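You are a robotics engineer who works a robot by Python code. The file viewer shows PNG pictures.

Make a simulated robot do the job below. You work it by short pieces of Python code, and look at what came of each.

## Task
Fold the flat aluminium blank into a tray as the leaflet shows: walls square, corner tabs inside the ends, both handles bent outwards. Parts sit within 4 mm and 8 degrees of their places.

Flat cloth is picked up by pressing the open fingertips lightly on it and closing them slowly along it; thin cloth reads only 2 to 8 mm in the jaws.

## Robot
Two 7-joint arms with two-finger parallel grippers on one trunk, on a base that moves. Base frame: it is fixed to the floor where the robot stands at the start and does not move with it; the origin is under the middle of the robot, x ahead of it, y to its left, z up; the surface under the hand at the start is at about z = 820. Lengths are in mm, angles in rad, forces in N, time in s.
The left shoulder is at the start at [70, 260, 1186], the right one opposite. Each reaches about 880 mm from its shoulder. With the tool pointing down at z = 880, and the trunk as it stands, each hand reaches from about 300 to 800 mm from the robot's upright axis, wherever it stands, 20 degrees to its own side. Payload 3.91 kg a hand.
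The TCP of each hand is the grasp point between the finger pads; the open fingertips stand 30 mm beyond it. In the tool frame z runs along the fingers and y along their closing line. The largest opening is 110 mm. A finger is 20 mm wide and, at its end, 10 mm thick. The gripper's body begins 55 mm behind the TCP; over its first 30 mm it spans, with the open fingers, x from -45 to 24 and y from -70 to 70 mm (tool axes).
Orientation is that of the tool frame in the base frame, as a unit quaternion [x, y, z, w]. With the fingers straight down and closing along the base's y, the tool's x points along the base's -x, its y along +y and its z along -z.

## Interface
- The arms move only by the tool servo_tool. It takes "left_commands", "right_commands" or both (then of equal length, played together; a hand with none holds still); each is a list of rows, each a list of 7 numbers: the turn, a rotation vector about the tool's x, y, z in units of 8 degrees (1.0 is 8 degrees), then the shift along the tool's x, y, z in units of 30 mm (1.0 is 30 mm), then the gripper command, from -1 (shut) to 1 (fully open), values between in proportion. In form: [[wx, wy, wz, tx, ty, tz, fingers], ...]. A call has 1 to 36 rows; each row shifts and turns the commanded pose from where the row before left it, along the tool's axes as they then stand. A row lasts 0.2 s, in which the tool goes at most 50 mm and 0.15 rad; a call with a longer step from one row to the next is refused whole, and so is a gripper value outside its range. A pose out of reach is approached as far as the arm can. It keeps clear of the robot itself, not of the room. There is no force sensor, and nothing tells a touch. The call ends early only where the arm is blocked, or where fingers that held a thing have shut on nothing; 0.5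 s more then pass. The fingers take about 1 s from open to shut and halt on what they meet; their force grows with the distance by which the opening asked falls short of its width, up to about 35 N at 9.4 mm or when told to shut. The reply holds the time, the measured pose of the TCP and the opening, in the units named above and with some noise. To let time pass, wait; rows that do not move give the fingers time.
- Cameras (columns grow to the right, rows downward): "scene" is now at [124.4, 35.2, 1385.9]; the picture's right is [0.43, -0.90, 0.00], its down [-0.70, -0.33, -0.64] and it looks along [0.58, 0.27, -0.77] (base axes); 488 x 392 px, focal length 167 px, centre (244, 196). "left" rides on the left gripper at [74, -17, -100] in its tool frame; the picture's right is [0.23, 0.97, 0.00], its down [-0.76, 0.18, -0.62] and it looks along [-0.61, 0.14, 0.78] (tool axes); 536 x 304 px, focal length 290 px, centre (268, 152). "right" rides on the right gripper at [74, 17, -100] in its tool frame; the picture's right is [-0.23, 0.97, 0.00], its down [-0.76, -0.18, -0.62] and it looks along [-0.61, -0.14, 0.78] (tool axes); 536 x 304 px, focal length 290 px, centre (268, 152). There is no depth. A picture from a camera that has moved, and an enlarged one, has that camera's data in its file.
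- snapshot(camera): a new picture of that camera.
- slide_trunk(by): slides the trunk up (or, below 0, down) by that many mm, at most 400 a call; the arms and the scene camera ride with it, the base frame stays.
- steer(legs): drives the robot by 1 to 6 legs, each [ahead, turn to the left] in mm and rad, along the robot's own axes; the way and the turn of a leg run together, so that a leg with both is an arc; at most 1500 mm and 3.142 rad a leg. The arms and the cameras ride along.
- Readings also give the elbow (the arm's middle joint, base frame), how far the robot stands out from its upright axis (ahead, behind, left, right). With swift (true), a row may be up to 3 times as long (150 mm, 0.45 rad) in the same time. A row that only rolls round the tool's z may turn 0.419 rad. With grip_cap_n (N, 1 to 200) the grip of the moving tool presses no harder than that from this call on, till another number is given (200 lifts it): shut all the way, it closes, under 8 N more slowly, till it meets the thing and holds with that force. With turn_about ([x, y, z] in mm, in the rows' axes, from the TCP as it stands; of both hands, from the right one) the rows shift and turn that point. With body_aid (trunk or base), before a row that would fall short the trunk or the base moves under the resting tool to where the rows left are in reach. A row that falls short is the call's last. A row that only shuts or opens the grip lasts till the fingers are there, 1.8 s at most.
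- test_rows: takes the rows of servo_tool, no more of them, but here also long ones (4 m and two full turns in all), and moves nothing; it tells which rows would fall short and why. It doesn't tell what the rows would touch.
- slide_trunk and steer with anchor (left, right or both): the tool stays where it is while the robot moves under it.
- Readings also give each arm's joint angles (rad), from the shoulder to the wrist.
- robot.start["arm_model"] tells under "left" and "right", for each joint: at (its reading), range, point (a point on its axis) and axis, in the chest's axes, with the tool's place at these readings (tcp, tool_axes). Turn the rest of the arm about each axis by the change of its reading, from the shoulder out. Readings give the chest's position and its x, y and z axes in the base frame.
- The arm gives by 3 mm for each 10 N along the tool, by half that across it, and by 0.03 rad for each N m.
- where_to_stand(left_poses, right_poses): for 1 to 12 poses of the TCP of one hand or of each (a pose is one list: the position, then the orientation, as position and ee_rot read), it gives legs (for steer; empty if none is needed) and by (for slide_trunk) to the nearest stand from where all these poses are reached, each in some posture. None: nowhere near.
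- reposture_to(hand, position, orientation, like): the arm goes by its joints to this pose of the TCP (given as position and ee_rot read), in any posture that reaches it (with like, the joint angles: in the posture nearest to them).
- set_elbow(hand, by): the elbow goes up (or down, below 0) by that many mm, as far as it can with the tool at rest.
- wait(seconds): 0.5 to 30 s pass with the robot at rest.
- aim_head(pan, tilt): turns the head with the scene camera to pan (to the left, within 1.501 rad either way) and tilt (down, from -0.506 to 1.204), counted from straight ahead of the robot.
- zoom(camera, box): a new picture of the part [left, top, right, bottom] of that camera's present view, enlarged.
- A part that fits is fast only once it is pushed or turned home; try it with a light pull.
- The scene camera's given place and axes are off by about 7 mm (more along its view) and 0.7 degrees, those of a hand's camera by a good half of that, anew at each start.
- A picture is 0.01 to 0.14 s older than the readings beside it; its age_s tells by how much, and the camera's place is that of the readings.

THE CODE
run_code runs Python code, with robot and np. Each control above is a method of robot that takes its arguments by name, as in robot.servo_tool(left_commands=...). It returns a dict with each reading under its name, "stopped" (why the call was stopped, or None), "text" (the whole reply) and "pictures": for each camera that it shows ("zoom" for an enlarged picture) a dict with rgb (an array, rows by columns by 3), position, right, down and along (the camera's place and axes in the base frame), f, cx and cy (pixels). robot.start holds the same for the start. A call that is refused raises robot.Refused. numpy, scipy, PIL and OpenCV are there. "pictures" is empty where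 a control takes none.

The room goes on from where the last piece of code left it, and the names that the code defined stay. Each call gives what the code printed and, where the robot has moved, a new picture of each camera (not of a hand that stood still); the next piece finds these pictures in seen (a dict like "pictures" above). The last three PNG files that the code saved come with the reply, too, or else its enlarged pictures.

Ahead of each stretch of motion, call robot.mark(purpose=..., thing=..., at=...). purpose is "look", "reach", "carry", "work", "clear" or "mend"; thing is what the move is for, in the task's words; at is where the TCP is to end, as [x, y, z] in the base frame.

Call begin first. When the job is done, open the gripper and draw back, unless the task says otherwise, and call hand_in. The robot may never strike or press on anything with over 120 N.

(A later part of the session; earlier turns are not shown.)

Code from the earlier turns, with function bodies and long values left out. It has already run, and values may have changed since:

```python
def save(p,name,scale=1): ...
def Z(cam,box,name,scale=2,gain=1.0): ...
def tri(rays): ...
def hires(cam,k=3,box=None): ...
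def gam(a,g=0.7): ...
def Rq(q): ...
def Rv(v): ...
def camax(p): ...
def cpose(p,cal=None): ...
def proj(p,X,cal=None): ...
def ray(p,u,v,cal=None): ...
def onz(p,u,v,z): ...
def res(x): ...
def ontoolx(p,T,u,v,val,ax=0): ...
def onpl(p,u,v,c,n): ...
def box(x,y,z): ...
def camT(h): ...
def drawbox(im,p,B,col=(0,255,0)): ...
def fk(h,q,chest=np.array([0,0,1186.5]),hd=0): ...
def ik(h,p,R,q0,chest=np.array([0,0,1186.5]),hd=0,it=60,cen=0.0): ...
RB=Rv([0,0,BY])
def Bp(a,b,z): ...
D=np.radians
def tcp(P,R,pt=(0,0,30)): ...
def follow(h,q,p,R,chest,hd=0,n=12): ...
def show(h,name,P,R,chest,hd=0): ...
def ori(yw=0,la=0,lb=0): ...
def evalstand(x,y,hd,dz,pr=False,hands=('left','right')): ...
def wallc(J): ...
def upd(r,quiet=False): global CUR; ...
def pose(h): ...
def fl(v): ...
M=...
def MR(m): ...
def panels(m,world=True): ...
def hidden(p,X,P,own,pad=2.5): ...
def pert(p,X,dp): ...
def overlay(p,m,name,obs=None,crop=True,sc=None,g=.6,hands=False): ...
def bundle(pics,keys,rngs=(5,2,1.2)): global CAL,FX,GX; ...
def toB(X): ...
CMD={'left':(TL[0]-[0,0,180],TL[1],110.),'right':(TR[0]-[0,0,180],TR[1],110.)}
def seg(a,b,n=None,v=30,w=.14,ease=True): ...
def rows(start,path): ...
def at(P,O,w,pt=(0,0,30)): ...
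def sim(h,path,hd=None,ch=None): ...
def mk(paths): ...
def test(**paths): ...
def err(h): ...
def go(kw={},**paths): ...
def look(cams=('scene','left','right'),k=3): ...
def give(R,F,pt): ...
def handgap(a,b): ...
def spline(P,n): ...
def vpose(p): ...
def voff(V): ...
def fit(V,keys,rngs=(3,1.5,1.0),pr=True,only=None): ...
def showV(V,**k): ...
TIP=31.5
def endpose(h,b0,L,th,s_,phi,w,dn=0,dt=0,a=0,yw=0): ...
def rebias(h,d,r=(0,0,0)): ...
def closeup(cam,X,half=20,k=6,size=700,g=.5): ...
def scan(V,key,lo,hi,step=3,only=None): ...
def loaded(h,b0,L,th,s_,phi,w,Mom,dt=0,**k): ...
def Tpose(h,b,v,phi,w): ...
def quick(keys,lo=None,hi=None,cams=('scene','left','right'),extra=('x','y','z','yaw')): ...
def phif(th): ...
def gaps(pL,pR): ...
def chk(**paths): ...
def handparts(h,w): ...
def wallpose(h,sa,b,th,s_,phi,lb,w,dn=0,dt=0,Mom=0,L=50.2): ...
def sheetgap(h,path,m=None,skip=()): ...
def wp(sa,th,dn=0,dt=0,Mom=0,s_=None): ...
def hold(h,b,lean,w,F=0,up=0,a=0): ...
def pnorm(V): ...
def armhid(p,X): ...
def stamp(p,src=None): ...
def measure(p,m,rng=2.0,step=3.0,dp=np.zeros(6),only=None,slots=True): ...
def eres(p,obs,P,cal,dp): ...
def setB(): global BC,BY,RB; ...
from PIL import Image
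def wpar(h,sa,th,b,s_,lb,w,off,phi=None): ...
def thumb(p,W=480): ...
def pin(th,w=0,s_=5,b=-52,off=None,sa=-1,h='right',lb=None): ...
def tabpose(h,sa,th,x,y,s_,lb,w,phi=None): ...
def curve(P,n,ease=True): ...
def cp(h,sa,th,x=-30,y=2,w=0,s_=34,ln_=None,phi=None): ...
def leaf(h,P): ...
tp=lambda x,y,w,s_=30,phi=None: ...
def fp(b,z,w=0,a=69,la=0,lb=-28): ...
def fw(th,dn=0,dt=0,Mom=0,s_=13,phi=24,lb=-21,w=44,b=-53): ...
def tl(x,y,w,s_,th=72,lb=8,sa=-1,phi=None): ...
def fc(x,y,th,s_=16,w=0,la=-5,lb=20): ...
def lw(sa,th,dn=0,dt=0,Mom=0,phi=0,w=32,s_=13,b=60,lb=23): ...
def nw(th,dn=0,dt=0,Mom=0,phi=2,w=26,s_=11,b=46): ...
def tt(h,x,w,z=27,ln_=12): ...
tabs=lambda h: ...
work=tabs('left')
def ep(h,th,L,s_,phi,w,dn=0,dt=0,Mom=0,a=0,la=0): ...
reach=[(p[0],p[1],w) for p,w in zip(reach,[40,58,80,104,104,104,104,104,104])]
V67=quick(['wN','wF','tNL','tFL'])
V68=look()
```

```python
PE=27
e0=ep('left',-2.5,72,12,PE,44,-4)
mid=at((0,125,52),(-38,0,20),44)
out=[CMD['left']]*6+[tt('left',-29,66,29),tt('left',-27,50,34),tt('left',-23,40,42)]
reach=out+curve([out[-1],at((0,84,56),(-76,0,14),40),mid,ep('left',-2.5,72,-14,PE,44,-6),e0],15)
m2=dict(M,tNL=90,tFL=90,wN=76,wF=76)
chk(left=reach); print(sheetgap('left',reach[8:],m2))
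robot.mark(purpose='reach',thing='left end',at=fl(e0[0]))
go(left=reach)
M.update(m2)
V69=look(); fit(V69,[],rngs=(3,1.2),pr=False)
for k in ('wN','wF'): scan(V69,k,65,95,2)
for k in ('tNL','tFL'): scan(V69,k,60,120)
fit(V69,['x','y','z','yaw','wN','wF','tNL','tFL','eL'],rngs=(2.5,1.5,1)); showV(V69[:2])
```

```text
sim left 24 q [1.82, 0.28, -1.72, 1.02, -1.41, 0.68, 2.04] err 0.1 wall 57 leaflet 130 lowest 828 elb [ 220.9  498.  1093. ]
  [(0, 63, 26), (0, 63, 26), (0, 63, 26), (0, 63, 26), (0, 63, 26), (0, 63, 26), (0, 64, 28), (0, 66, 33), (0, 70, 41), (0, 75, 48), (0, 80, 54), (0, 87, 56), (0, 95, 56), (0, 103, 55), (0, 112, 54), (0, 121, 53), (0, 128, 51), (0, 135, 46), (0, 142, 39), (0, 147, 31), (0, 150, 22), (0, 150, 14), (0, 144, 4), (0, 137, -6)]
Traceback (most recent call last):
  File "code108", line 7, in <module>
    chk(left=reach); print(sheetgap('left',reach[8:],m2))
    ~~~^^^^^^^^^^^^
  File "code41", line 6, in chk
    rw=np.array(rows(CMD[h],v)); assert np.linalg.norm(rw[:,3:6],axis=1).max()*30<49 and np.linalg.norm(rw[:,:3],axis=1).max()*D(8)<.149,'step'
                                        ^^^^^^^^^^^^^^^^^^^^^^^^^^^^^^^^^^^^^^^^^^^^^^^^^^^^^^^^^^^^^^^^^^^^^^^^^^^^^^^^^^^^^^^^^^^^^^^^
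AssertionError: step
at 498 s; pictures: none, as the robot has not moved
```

```python
def yawed(P,d): return (P[0],Rv([0,0,D(d)])@P[1],P[2])
mid=at((0,122,52),(-42,0,20),44)
reach=out+curve([out[-1],at((0,84,56),(-74,0,14),40),mid,at((0,149,24),(-10,0,26),44),ep('left',-2.5,72,0,PE,44,-6),e0],17)
m2=dict(M,tNL=90,tFL=90,wN=76,wF=76)
chk(left=reach); print(sheetgap('left',reach[8:],m2))
robot.mark(purpose='reach',thing='left end',at=fl(e0[0]))
go(left=reach)
M.update(m2)
V69=look(); fit(V69,[],rngs=(3,1.2),pr=False)
for k in ('wN','wF'): scan(V69,k,65,95,2)
for k in ('tNL','tFL'): scan(V69,k,60,120)
fit(V69,['x','y','z','yaw','wN','wF','tNL','tFL','eL'],rngs=(2.5,1.5,1)); showV(V69[:2])
```

```text
sim left 26 q [1.81, 0.28, -1.7, 1.01, -1.43, 0.66, 2.03] err 0.1 wall 58 leaflet 130 lowest 828 elb [ 221.9  497.7 1090.6]
  [(0, 63, 26), (0, 63, 26), (0, 63, 26), (0, 63, 26), (0, 63, 26), (0, 63, 26), (0, 64, 28), (0, 66, 33), (0, 70, 41), (0, 73, 46), (0, 77, 51), (0, 81, 55), (0, 87, 56), (0, 94, 56), (0, 102, 55), (0, 110, 54), (0, 118, 53), (0, 125, 51), (0, 133, 47), (0, 140, 42), (0, 146, 35), (0, 149, 28), (0, 149, 20), (0, 146, 9), (0, 142, 1), (0, 137, -6)]
gaps [34, 34, 34, 34, 34, 34, 34, 35, 38, 42, 47, 53, 60, 67, 74, 84, 95, 101, 107, 112, 115, 116, 114, 111, 107, 102]
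every row is in reach
['6 tipp/tFL', '6 tipp/tFL', '7 tipm/tNL', '9 tipm/tNL', '11 tipp/tFL', '13 tipm/tNL', '16 tipm/tNL', '19 tipm/tNL', '23 tipm/tNL', '28 tipm/tNL', '32 tipm/tNL', '34 tipp/hL', '30 tipp/hL', '24 tipp/hL', '17 tipp/hL', '8 tipp/hL', '6 tipp/hL', '4 tipp/hL']
left [485.7, 401.2, 869.6] w 42.6 q [1.899, 0.269, -1.939, 1.103, -1.19, 0.819, 2.176] elb [213.2, 497.4, 1118.0]
right [530.2, 237.6, 882.1] w 8.4 q [1.847, 0.405, -1.663, 1.669, -1.012, 0.195, -1.41] elb [550.9, -133.8, 1102.6]
t 504.5 [-1.9, 0.9, 0.494] [-0.3, -1.8, 1007.0] [708.0, 284.0, 415.0, 447.0]
 off left [ 0.1 -0.2 -0.1] [ 0.1  0.2 -0.3]
 off right [ 1.   0.9 11.3] [ 1.  -0.3 -0.3]
wN [(151, 77.0), (149, 75.0), (98, 73.0), (94, 79.0)]
wF [(70, 79.0), (70, 77.0), (70, 75.0), (67, 73.0)]
tNL [(26, 87.0), (25, 93.0), (25, 90.0), (20, 84.0)]
tFL [(41, 90.0), (36, 87.0), (33, 93.0), (27, 108.0)]
fit 23.9 667 {'x': (507.2, 0.3), 'y': (253.1, 0.3), 'z': (847.5, 0.3), 'yaw': (8.4, 0.1), 'wN': (76.4, 0.2), 'wF': (76.5, 0.3), 'tNL': (89.6, 0.6), 'tFL': (90.8, 0.4), 'eL': (-2.2, 0.2)}
 seen off left [ 0.6 -0.  -0.8] [0.09, 0.24, -0.0]
 seen off right [ 1.8  0.5 11. ] [0.97, -0.22, -0.23]
at 505 s; pictures: scene, left, a.png, b.png
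```

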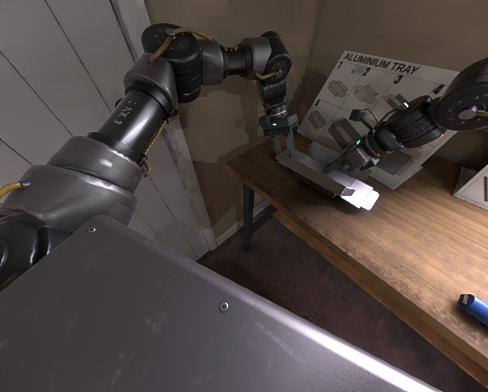

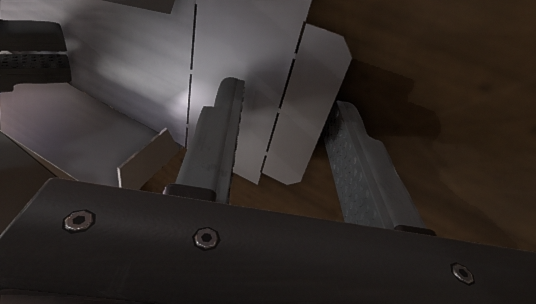

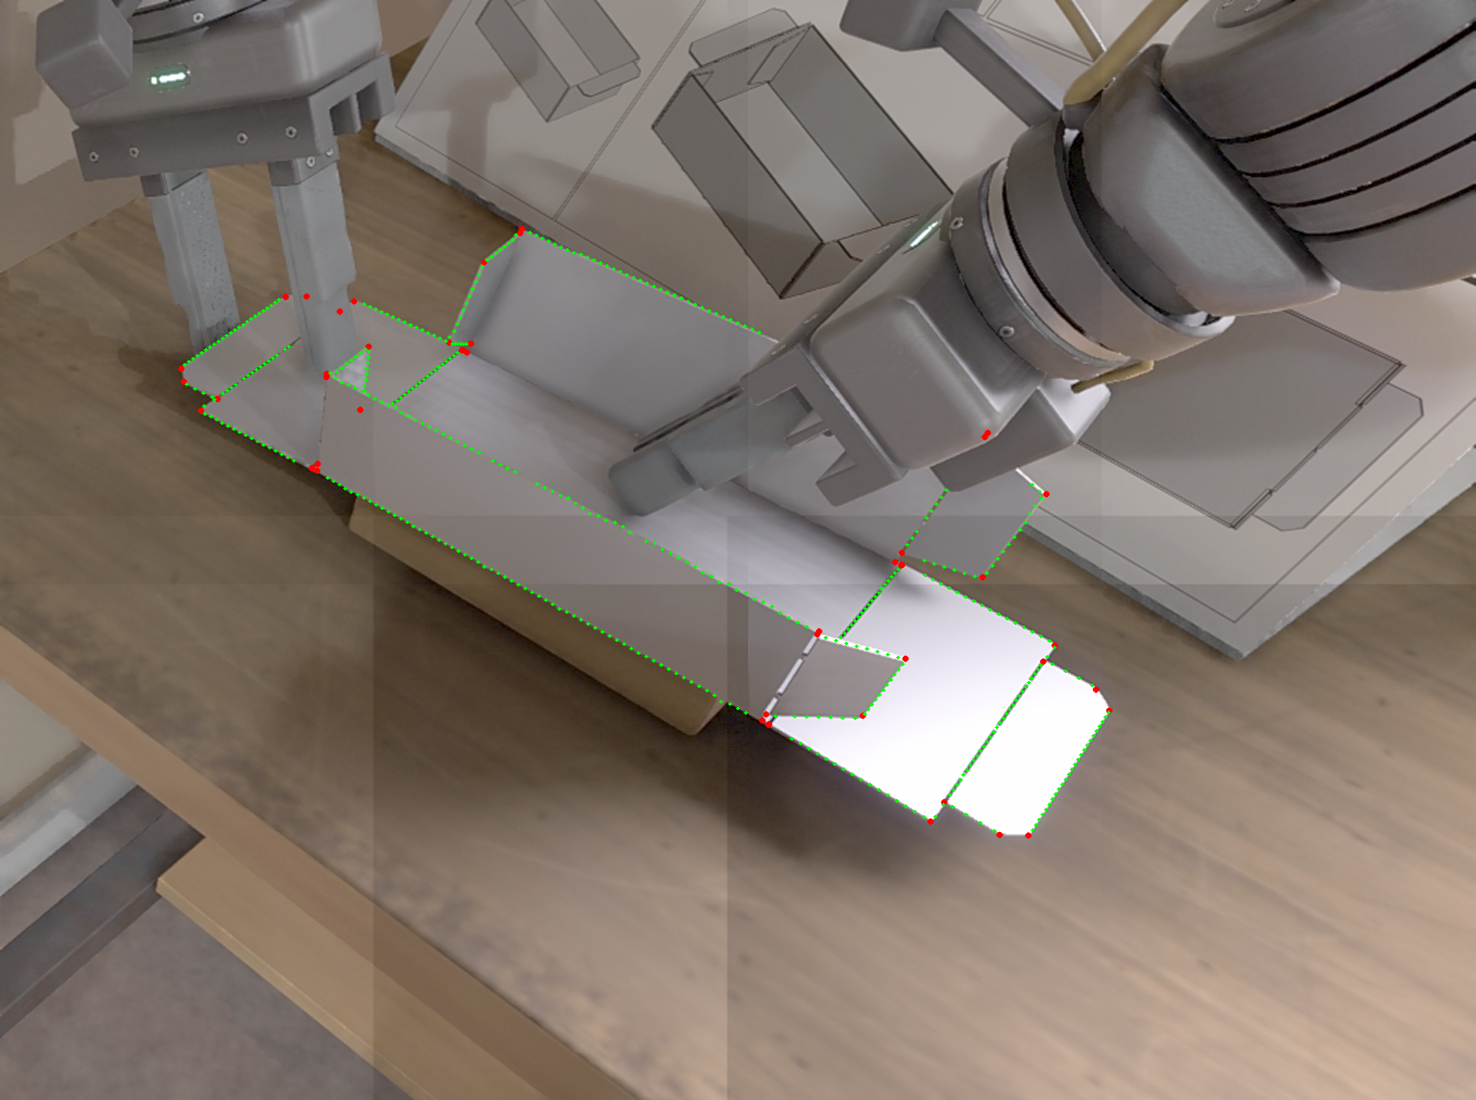

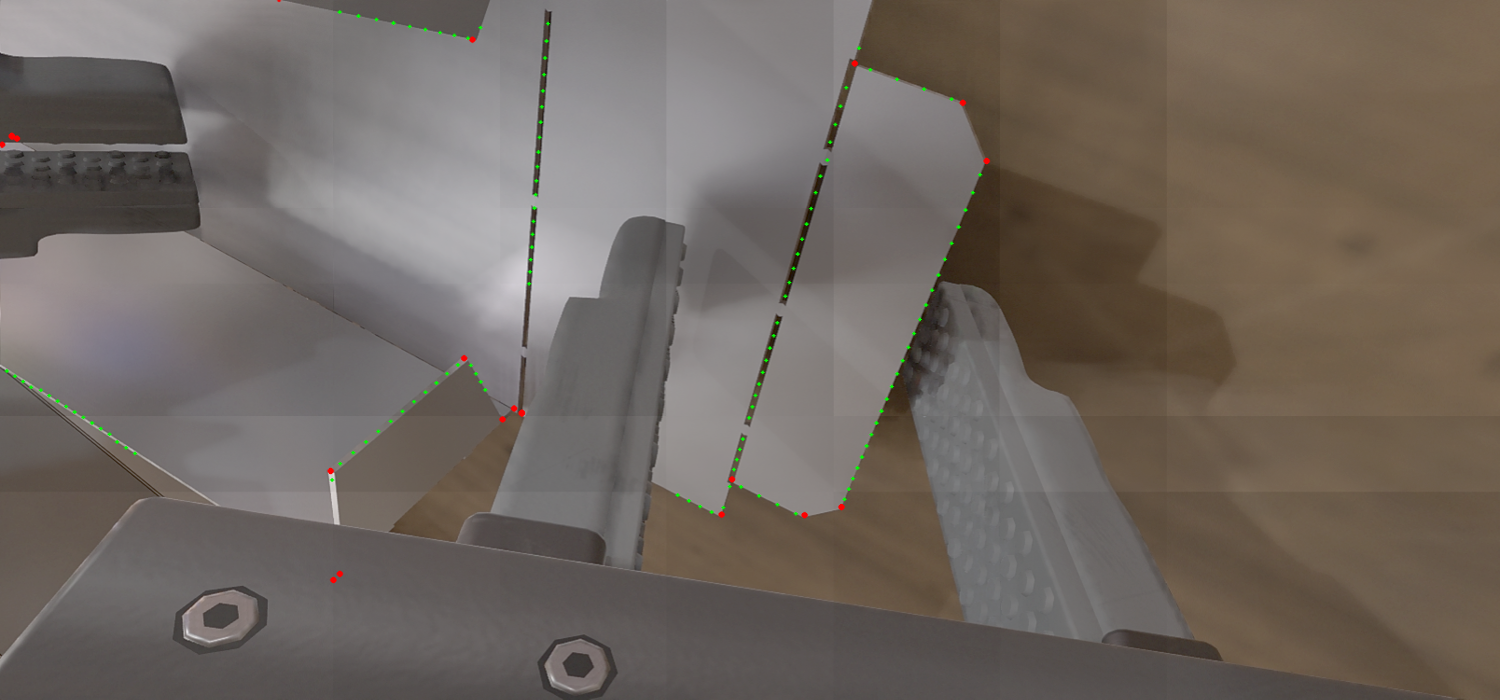

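```python
M['x'],M['y'],M['yaw']=507.2,253.0,8.35; setB()
def lift(h,**k):
    T=[(-1,12,44,1.5),(5,12,44,1.5),(13,12,40,1.5),(22,13,34,1.2),(32,14,27,1),(42,15,20,1),(51,17,14,1),(58,19,8,.7),(62,20.3,3,.5),(63,20.5,0,.3),(63,20.5,0,.3)]
    return [ep(h,t,72,s,PE,w,dn,Mom=60+4*t,**k) for t,s,w,dn in T]
p=lift('left'); chk(left=p)
robot.mark(purpose='work',thing='left end',at=fl(ep('left',153,50,-1.5,PE,0)[0]))
go(left=p)
M['eL']=63
V70=quick(['eL'],50,75); fit(V70,['x','y','z','yaw','eL','hL'],rngs=(2,1)); showV(V70[:2])
```

```text
sim left 11 q [1.98, 0.24, -1.9, 1.11, -1.24, 0.86, 2.23] err 0.0 wall 57 leaflet 162 lowest 832 elb [ 214.4  479.4 1147.1]
  [(0, 132, -1), (0, 132, 7), (0, 132, 16), (0, 131, 24), (0, 128, 33), (0, 123, 40), (0, 116, 45), (0, 111, 47), (0, 109, 47), (0, 108, 47), (0, 108, 47)]
gaps [97, 97, 100, 103, 105, 105, 98, 93, 90, 90, 90]
every row is in reach
left [489.3, 375.0, 922.1] w 0.0 q [1.976, 0.225, -1.894, 1.091, -1.258, 0.857, 2.215] elb [217.2, 479.2, 1143.0]
right [530.2, 237.7, 882.1] w 8.4 q [1.847, 0.405, -1.663, 1.669, -1.014, 0.197, -1.41] elb [550.0, -135.1, 1101.8]
t 507.4 [-1.9, 0.9, 0.494] [-2.4, -0.5, 1006.7] [697.0, 284.0, 397.0, 447.0]
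 off left [0.  1.3 0.2] [0.1 0.  0.1]
 off right [ 1.   1.  11.3] [ 0.9 -0.3 -0.2]
eL [(35, 62.0), (28, 59.0), (23, 65.0), (16, 56.0)]
fit 30.2 607 {'x': (507.0, 0.3), 'y': (252.9, 0.3), 'z': (847.6, 0.3), 'yaw': (8.4, 0.1), 'eL': (61.8, 0.2)}
 seen off left [ 0.3  0.7 -0.5] [0.18, 0.05, 0.23]
 seen off right [ 1.6  0.5 11. ] [0.89, -0.2, -0.21]
fit 25.8 606 {'x': (507.1, 0.3), 'y': (252.9, 0.3), 'z': (847.5, 0.3), 'yaw': (8.4, 0.0), 'eL': (61.4, 0.2), 'hL': (-2.5, 0.7)}
 seen off left [ 0.4  0.7 -0.6] [0.19, 0.04, 0.22]
 seen off right [ 1.7  0.5 10.9] [0.89, -0.2, -0.21]
at 507 s; pictures: scene, left, a.png, b.png
```

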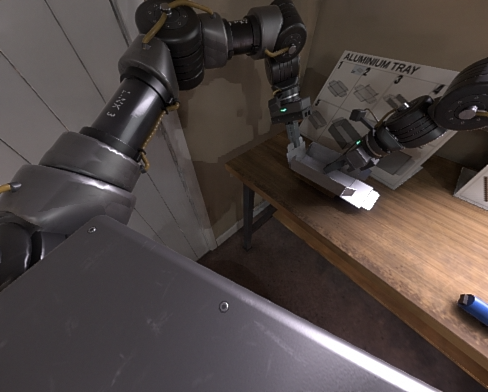

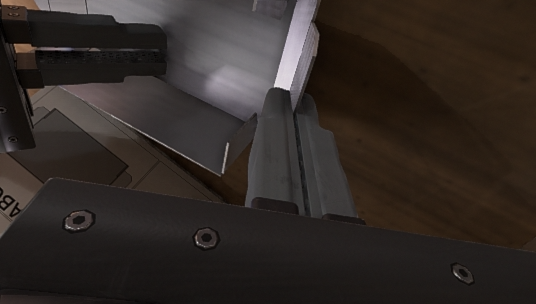

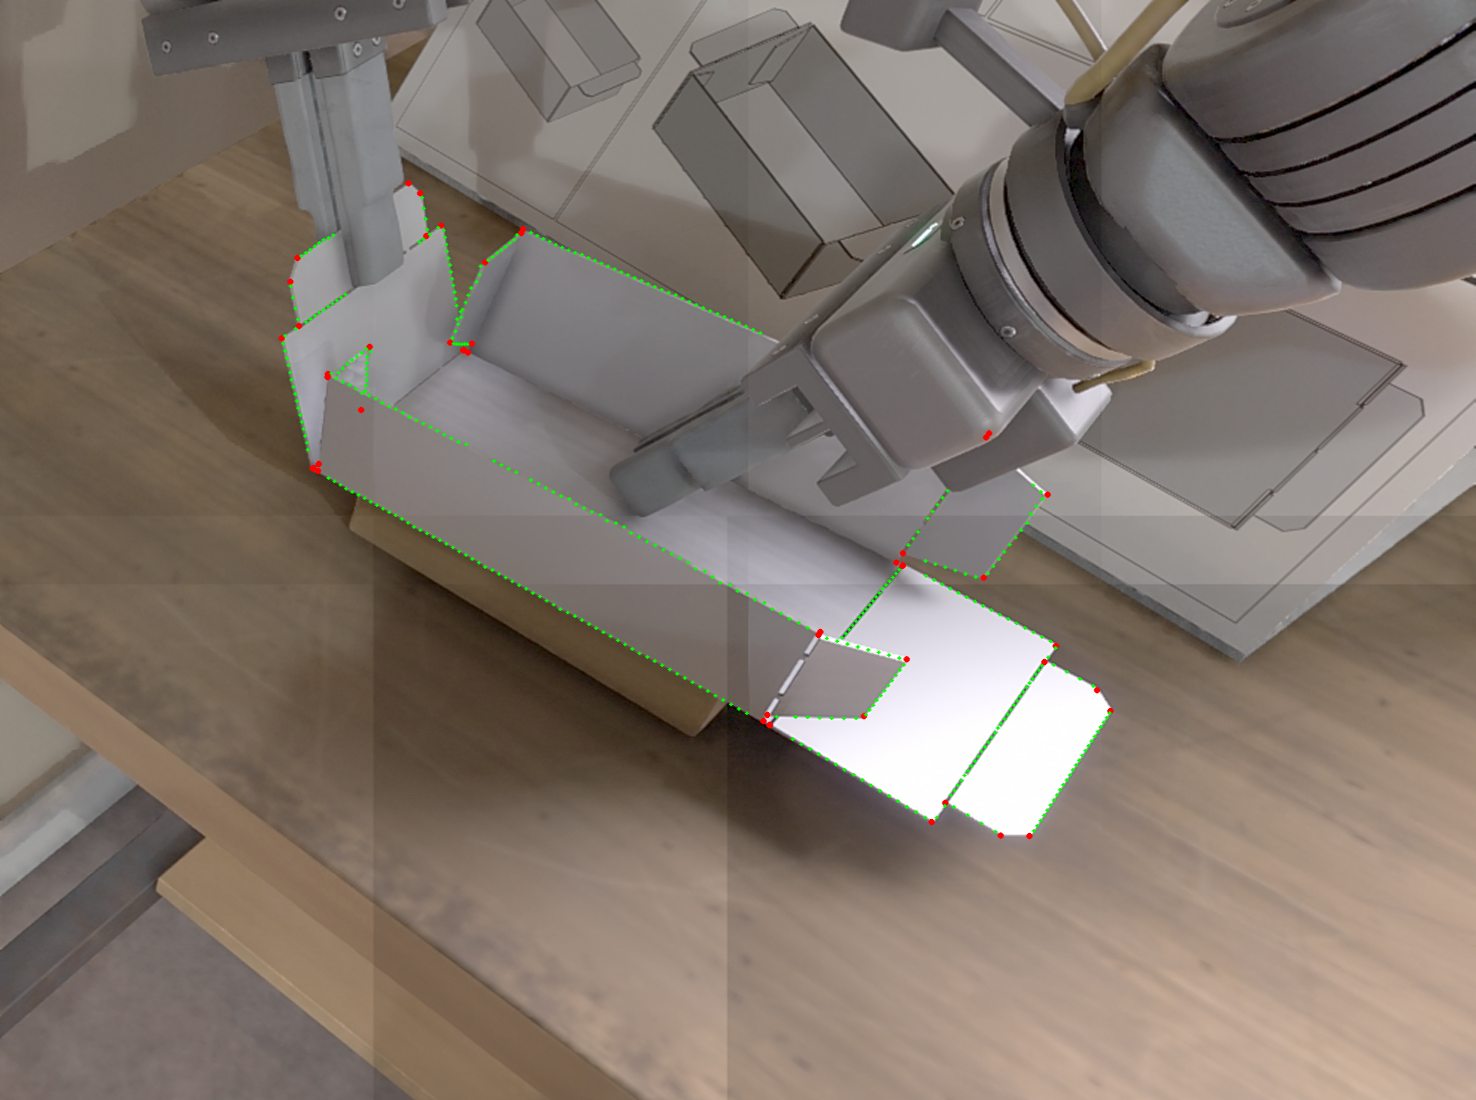

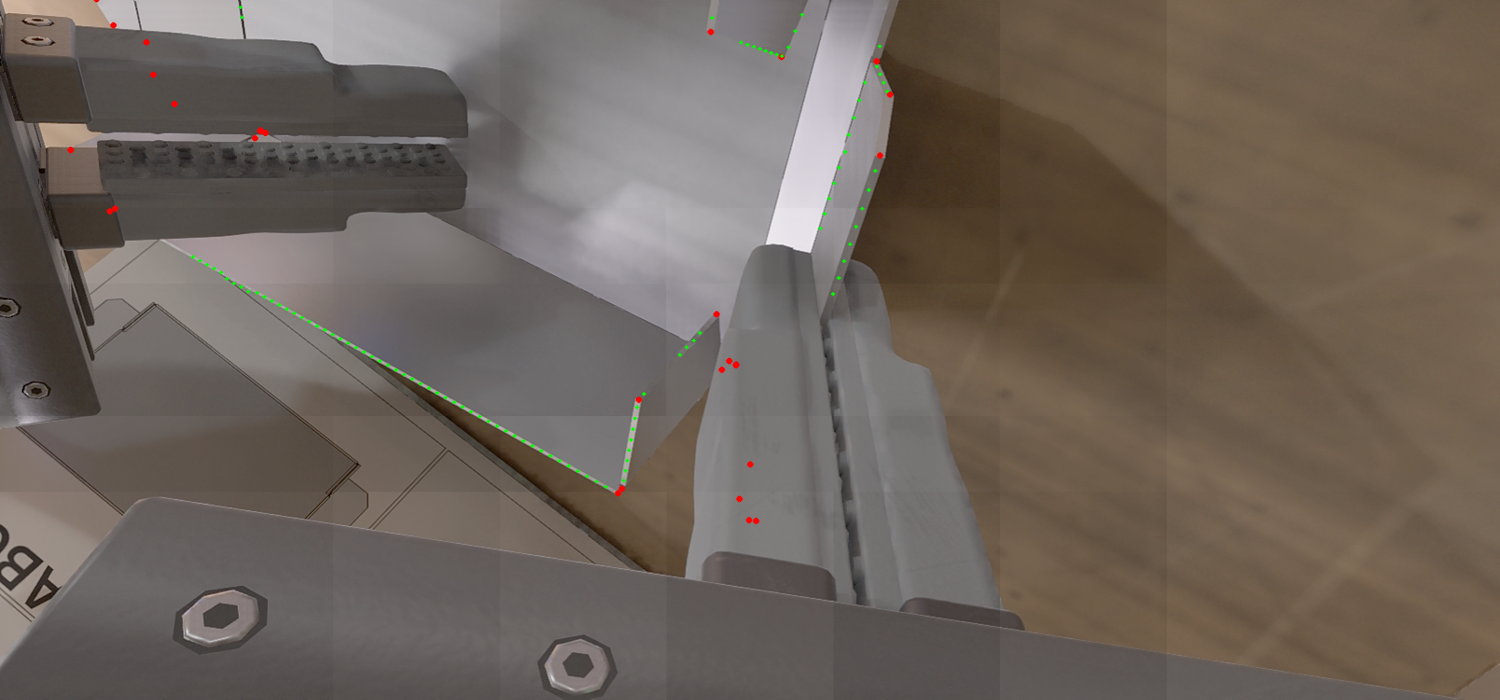

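```python
def arc(h,th,Mom,phi=None,**k): return ep(h,th,50,-1.2,PE if phi is None else phi,0,.3,Mom=Mom,**k)
p=[arc('left',t,m) for t,m in ((69,300),(78,350),(87,400),(95,500),(102,600),(110,700),(118,700),(125,700))]
chk(left=p+[arc('left',t,700) for t in (135,145,153)])
go(left=p)
M.update(eL=124,hL=60,tNL=158,tFL=158,wN=72,wF=72)
def endlook(k,lo,hi):
    V=look(); fit(V,[],rngs=(3,1.2),pr=False); best=[]
    for v in np.arange(lo,hi+.1,1.5):
        m=dict(M); m['e'+k]=v; m['h'+k]=v-90+PE-1
        best.append((sum(len(measure(p,m,1.2,step=2.5,dp=p['dp'],only=['e'+k,'h'+k],slots=False)) for p in V),float(v)))
    best.sort(reverse=True); print(best[:4]); M['e'+k]=best[0][1]; M['h'+k]=best[0][1]-90+PE-1
    for n in ('wN','wF'): scan(V,n,58,80,2)
    fit(V,['x','y','z','yaw','wN','wF','tN'+k,'tF'+k,'e'+k,'h'+k],rngs=(3,2,1.2)); return V
V71=endlook('L',105,135); showV(V71)
```

```text
sim left 11 q [1.9, 0.19, -1.76, 1.21, -1.21, 0.7, 2.4] err 0.1 wall 78 leaflet 156 lowest 864 elb [ 232.9  467.3 1122.9]
  [(0, 103, 48), (0, 95, 50), (0, 87, 51), (0, 80, 51), (0, 73, 49), (0, 66, 46), (0, 60, 43), (0, 55, 40), (0, 48, 34), (0, 43, 27), (0, 40, 20)]
gaps [84, 76, 68, 61, 54, 48, 43, 39, 35, 33, 27]
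every row is in reach
left [497.7, 321.9, 917.8] w 0.0 q [1.943, 0.185, -1.78, 1.161, -1.251, 0.757, 2.346] elb [228.9, 466.7, 1136.5]
right [530.1, 237.5, 882.1] w 8.4 q [1.847, 0.405, -1.663, 1.669, -1.012, 0.195, -1.412] elb [549.0, -135.1, 1100.8]
t 509.5 [-1.9, 0.9, 0.494] [-2.6, -0.7, 1006.6] [676.0, 284.0, 377.0, 447.0]
 off left [0.6 1.2 2.8] [ 0.3 -0.1  0.3]
 off right [ 0.9  0.8 11.3] [ 0.9 -0.5 -0.1]
[(76, 126.0), (70, 124.5), (69, 127.5), (62, 129.0)]
wN [(138, 68.0), (131, 70.0), (110, 72.0), (95, 74.0)]
wF [(87, 72.0), (85, 70.0), (77, 74.0), (68, 68.0)]
fit 20.1 564 {'x': (507.3, 0.3), 'y': (252.8, 0.3), 'z': (847.7, 0.3), 'yaw': (8.4, 0.1), 'wN': (67.9, 0.1), 'wF': (68.6, 0.5), 'tNL': (152.3, 1.4), 'tFL': (153.9, 1.4), 'eL': (126.2, 0.3), 'hL': (62.9, 1.0)}
 seen off left [0.3 1.3 3. ] [0.32, 0.01, 0.24]
 seen off right [ 1.6  0.4 10.8] [0.93, -0.27, -0.17]
at 510 s; pictures: scene, left, a.png, b.png, c.png
```

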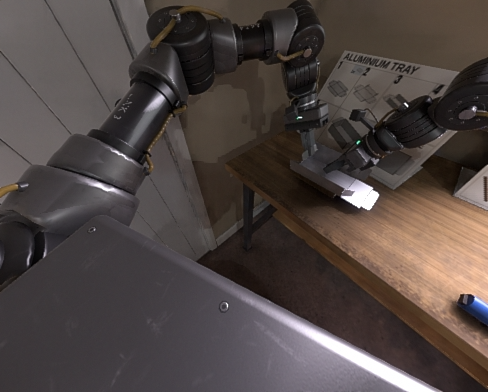

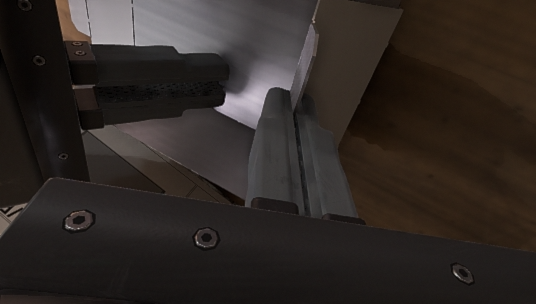

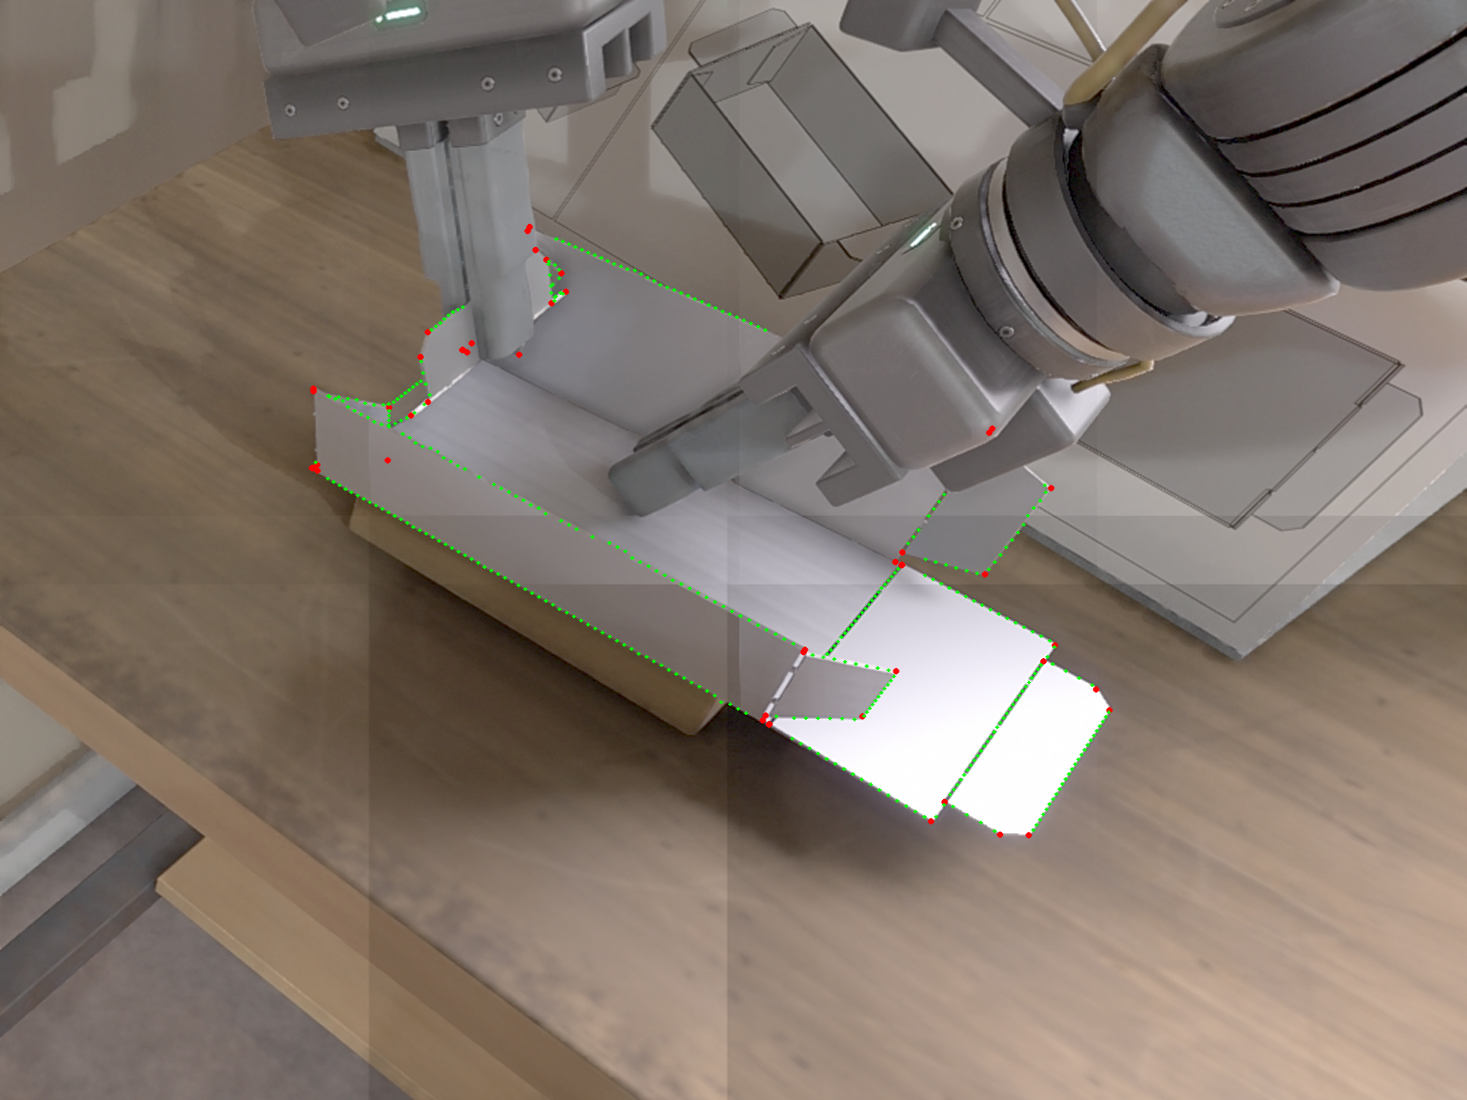

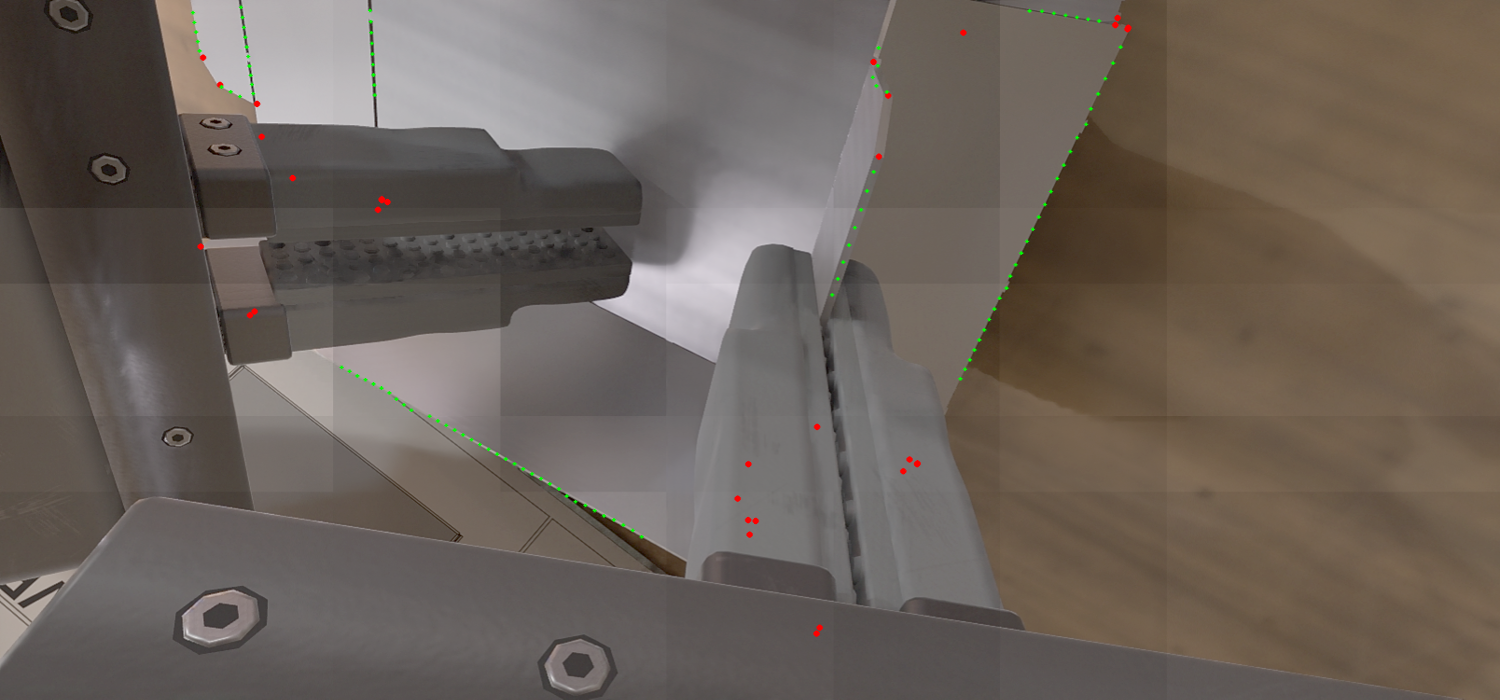

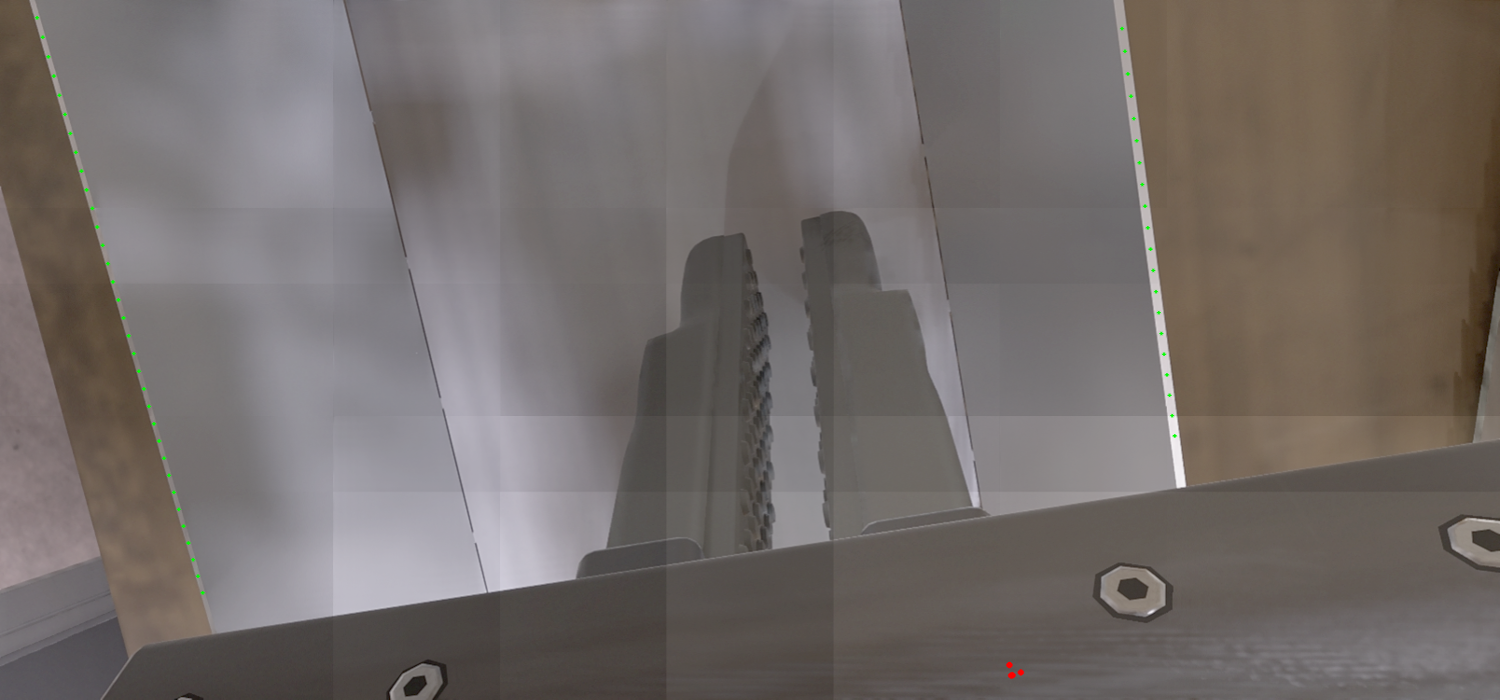

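```python
p=[arc('left',t,700) for t in (131,138,143,147)]
chk(left=p); go(left=p)
M.update(tNL=168,tFL=168)
V72=endlook('L',140,158); showV(V72[1:2])
X=Bp(-50,62,12); a=closeup('left',X,25); Image.fromarray(a).save('b.png')
```

```text
sim left 4 q [1.9, 0.19, -1.76, 1.19, -1.22, 0.71, 2.38] err 0.0 wall 90 leaflet 159 lowest 868 elb [ 232.3  466.7 1124.7]
  [(0, 51, 36), (0, 47, 32), (0, 44, 28), (0, 42, 25)]
gaps [37, 34, 33, 32]
every row is in reach
left [499.7, 310.3, 907.2] w 0.0 q [1.93, 0.178, -1.792, 1.196, -1.196, 0.74, 2.4] elb [235.4, 464.8, 1133.0]
right [530.1, 237.5, 882.1] w 8.4 q [1.847, 0.405, -1.663, 1.669, -1.014, 0.195, -1.412] elb [549.0, -135.1, 1100.8]
t 510.7 [-1.9, 0.9, 0.494] [-3.7, -0.7, 1006.4] [671.0, 284.0, 375.0, 447.0]
 off left [0.9 2.1 6.8] [-0.  -0.1  0.2]
 off right [ 0.9  0.8 11.3] [ 1.  -0.4  0.1]
[(105, 146.0), (105, 144.5), (97, 143.0), (96, 141.5)]
wN [(154, 68.0), (131, 70.0), (101, 64.0), (98, 66.0)]
wF [(77, 68.0), (76, 70.0), (76, 66.0), (57, 64.0)]
fit 20.3 576 {'x': (507.5, 0.3), 'y': (252.9, 0.3), 'z': (847.4, 0.3), 'yaw': (8.4, 0.1), 'wN': (67.8, 0.1), 'wF': (67.9, 0.6), 'tNL': (164.2, 1.2), 'tFL': (168.0, 30.0), 'eL': (144.8, 0.3), 'hL': (81.7, 1.0)}
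 seen off left [0.4 2.6 5.6] [0.17, -0.02, 0.29]
 seen off right [ 2.1  0.3 10.9] [0.79, -0.38, -0.16]
at 511 s; pictures: scene, left, a.png, b.png
```

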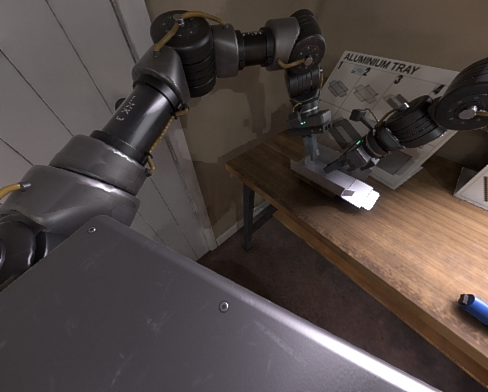

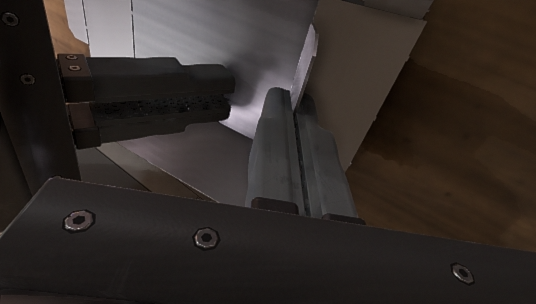

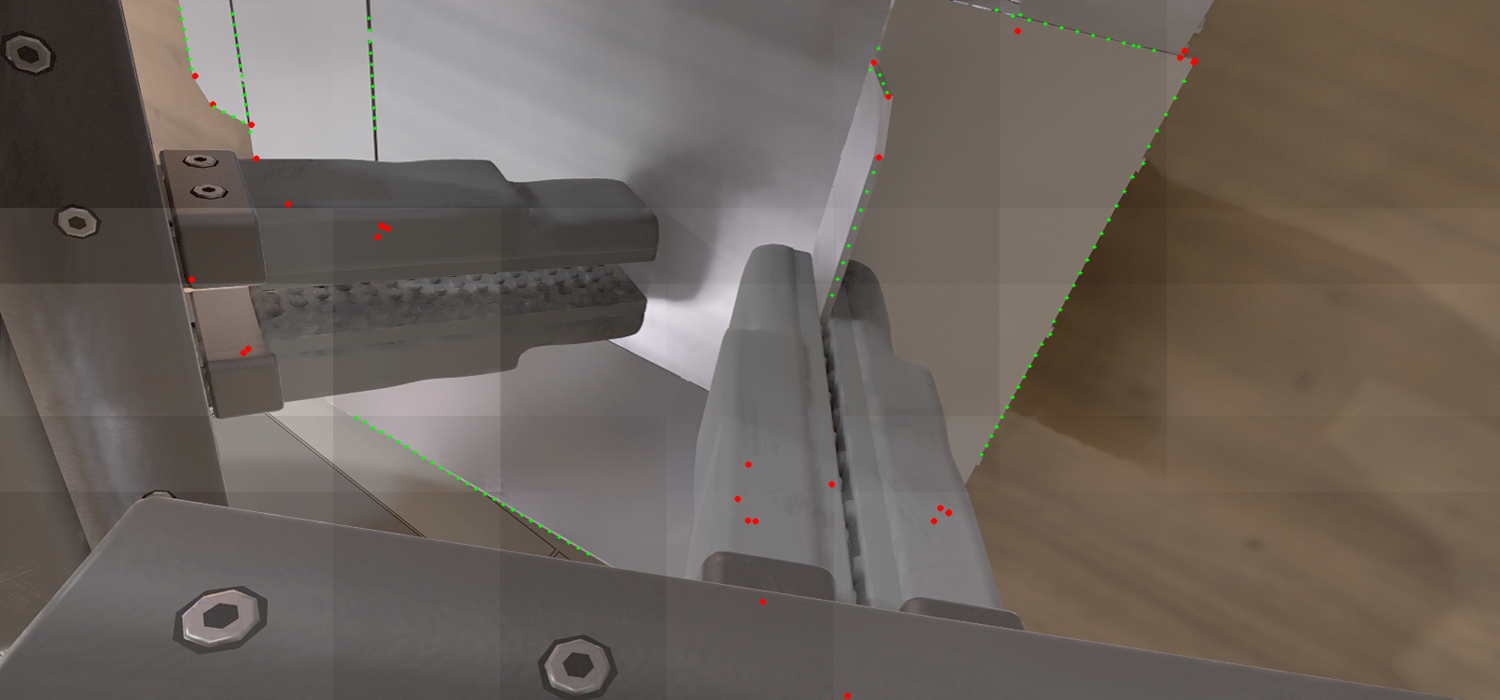

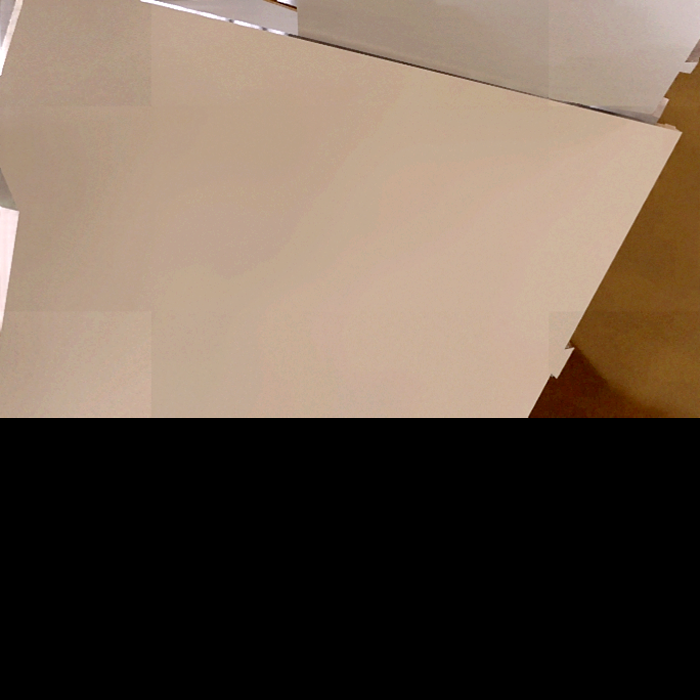

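```python
p=[arc('left',t,700) for t in (150.5,153.5)]
go(left=p)
V73=endlook('L',146,158)
upd(robot.wait(seconds=6),True)
V74=endlook('L',146,158); print(err('left'))
X=Bp(-50,66,10); a=closeup('left',X,20); Image.fromarray(a[:400]).save('b.png')
```

```text
left [499.3, 306.3, 900.8] w 0.0 q [1.918, 0.178, -1.784, 1.206, -1.192, 0.723, 2.41] elb [234.9, 468.6, 1127.6]
right [530.1, 237.5, 882.1] w 8.4 q [1.848, 0.405, -1.663, 1.669, -1.014, 0.197, -1.412] elb [546.7, -135.8, 1104.1]
t 511.5 [-1.9, 0.9, 0.494] [-3.5, -0.7, 1006.1] [670.0, 284.0, 374.0, 447.0]
 off left [-0.1  0.7  5.4] [ 0.1 -0.1  0.2]
 off right [ 0.9  0.8 11.3] [ 0.9 -0.5 -0.1]
[(96, 152.0), (95, 153.5), (93, 150.5), (93, 149.0)]
wN [(123, 62.0), (114, 60.0), (88, 64.0), (75, 74.0)]
wF [(62, 64.0), (61, 62.0), (61, 60.0), (46, 66.0)]
fit 17.6 578 {'x': (507.4, 0.3), 'y': (253.0, 0.3), 'z': (847.7, 0.3), 'yaw': (8.5, 0.1), 'wN': (62.5, 0.1), 'wF': (62.2, 0.8), 'tNL': (168.8, 0.9), 'tFL': (168.8, 3.1), 'eL': (152.9, 0.3), 'hL': (89.8, 0.9)}
 seen off left [0.2 1.7 5.6] [0.32, -0.15, 0.26]
 seen off right [ 2.   0.3 11.1] [0.81, -0.35, -0.18]
[(107, 156.5), (106, 158.0), (106, 155.0), (97, 153.5)]
wN [(155, 62.0), (121, 64.0), (115, 60.0), (86, 66.0)]
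wF [(60, 60.0), (59, 64.0), (59, 62.0), (40, 66.0)]
fit 17.5 574 {'x': (507.2, 0.3), 'y': (252.9, 0.3), 'z': (847.7, 0.3), 'yaw': (8.5, 0.1), 'wN': (62.5, 0.1), 'wF': (62.9, 0.8), 'tNL': (169.5, 0.9), 'tFL': (166.8, 30.0), 'eL': (156.8, 0.4), 'hL': (93.8, 0.8)}
 seen off left [0.1 0.4 2.5] [0.24, -0.02, 0.25]
 seen off right [ 1.5  0.5 10.8] [0.89, -0.32, -0.18]
(array([-0.6, -0.7,  3.2]), array([ 0.1, -0.1,  0.2]))
at 518 s; pictures: scene, left, b.png
```

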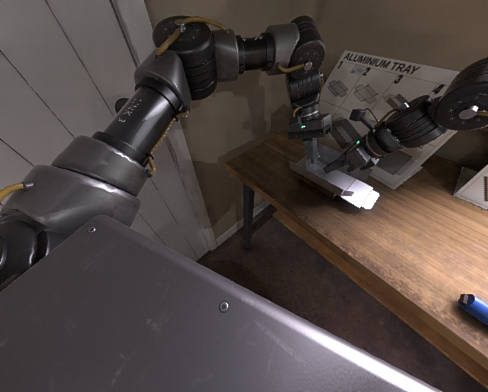

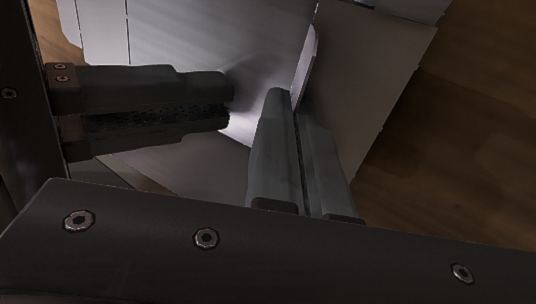

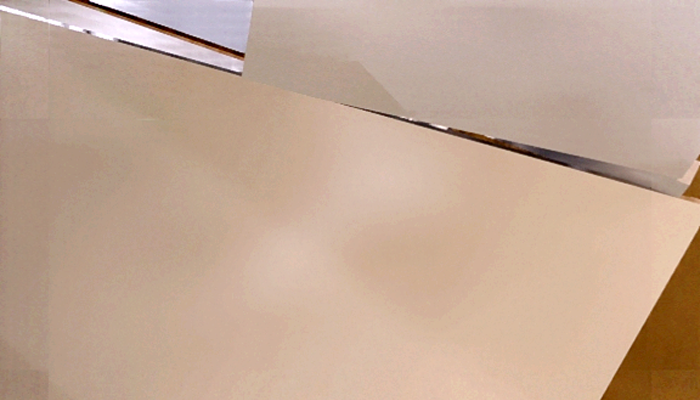

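```python
go(left=[arc('left',t,700) for t in (150,147)])
V75=endlook('L',146,158)
X=Bp(-50,66,10); a=closeup('left',X,20); Image.fromarray(a[:400]).save('b.png'); showV(V75[:1])
```

```text
left [499.0, 306.2, 899.8] w 0.0 q [1.916, 0.18, -1.78, 1.21, -1.19, 0.719, 2.41] elb [232.8, 467.2, 1126.7]
right [530.0, 237.4, 882.1] w 8.4 q [1.847, 0.405, -1.663, 1.669, -1.014, 0.197, -1.41] elb [549.0, -135.5, 1101.5]
t 518.3 [-1.9, 0.9, 0.494] [-1.1, -1.1, 1004.9] [670.0, 284.0, 374.0, 447.0]
 off left [-0.4 -1.9 -0.6] [-0.  -0.1  0.2]
 off right [ 0.8  0.7 11.3] [ 1.  -0.3 -0.3]
[(111, 155.0), (111, 153.5), (104, 152.0), (102, 150.5)]
wN [(155, 62.0), (116, 64.0), (112, 60.0), (83, 66.0)]
wF [(60, 62.0), (60, 60.0), (59, 64.0), (51, 66.0)]
fit 15.1 575 {'x': (507.6, 0.3), 'y': (253.0, 0.3), 'z': (847.7, 0.3), 'yaw': (8.5, 0.1), 'wN': (62.4, 0.1), 'wF': (62.9, 0.8), 'tNL': (168.6, 0.8), 'tFL': (168.0, 2.9), 'eL': (154.1, 0.3), 'hL': (91.4, 0.8)}
 seen off left [ 0.5 -1.1 -0.8] [0.15, -0.13, 0.22]
 seen off right [ 1.9  0.5 10.7] [0.93, -0.3, -0.2]
at 518 s; pictures: scene, b.png, a.png
```

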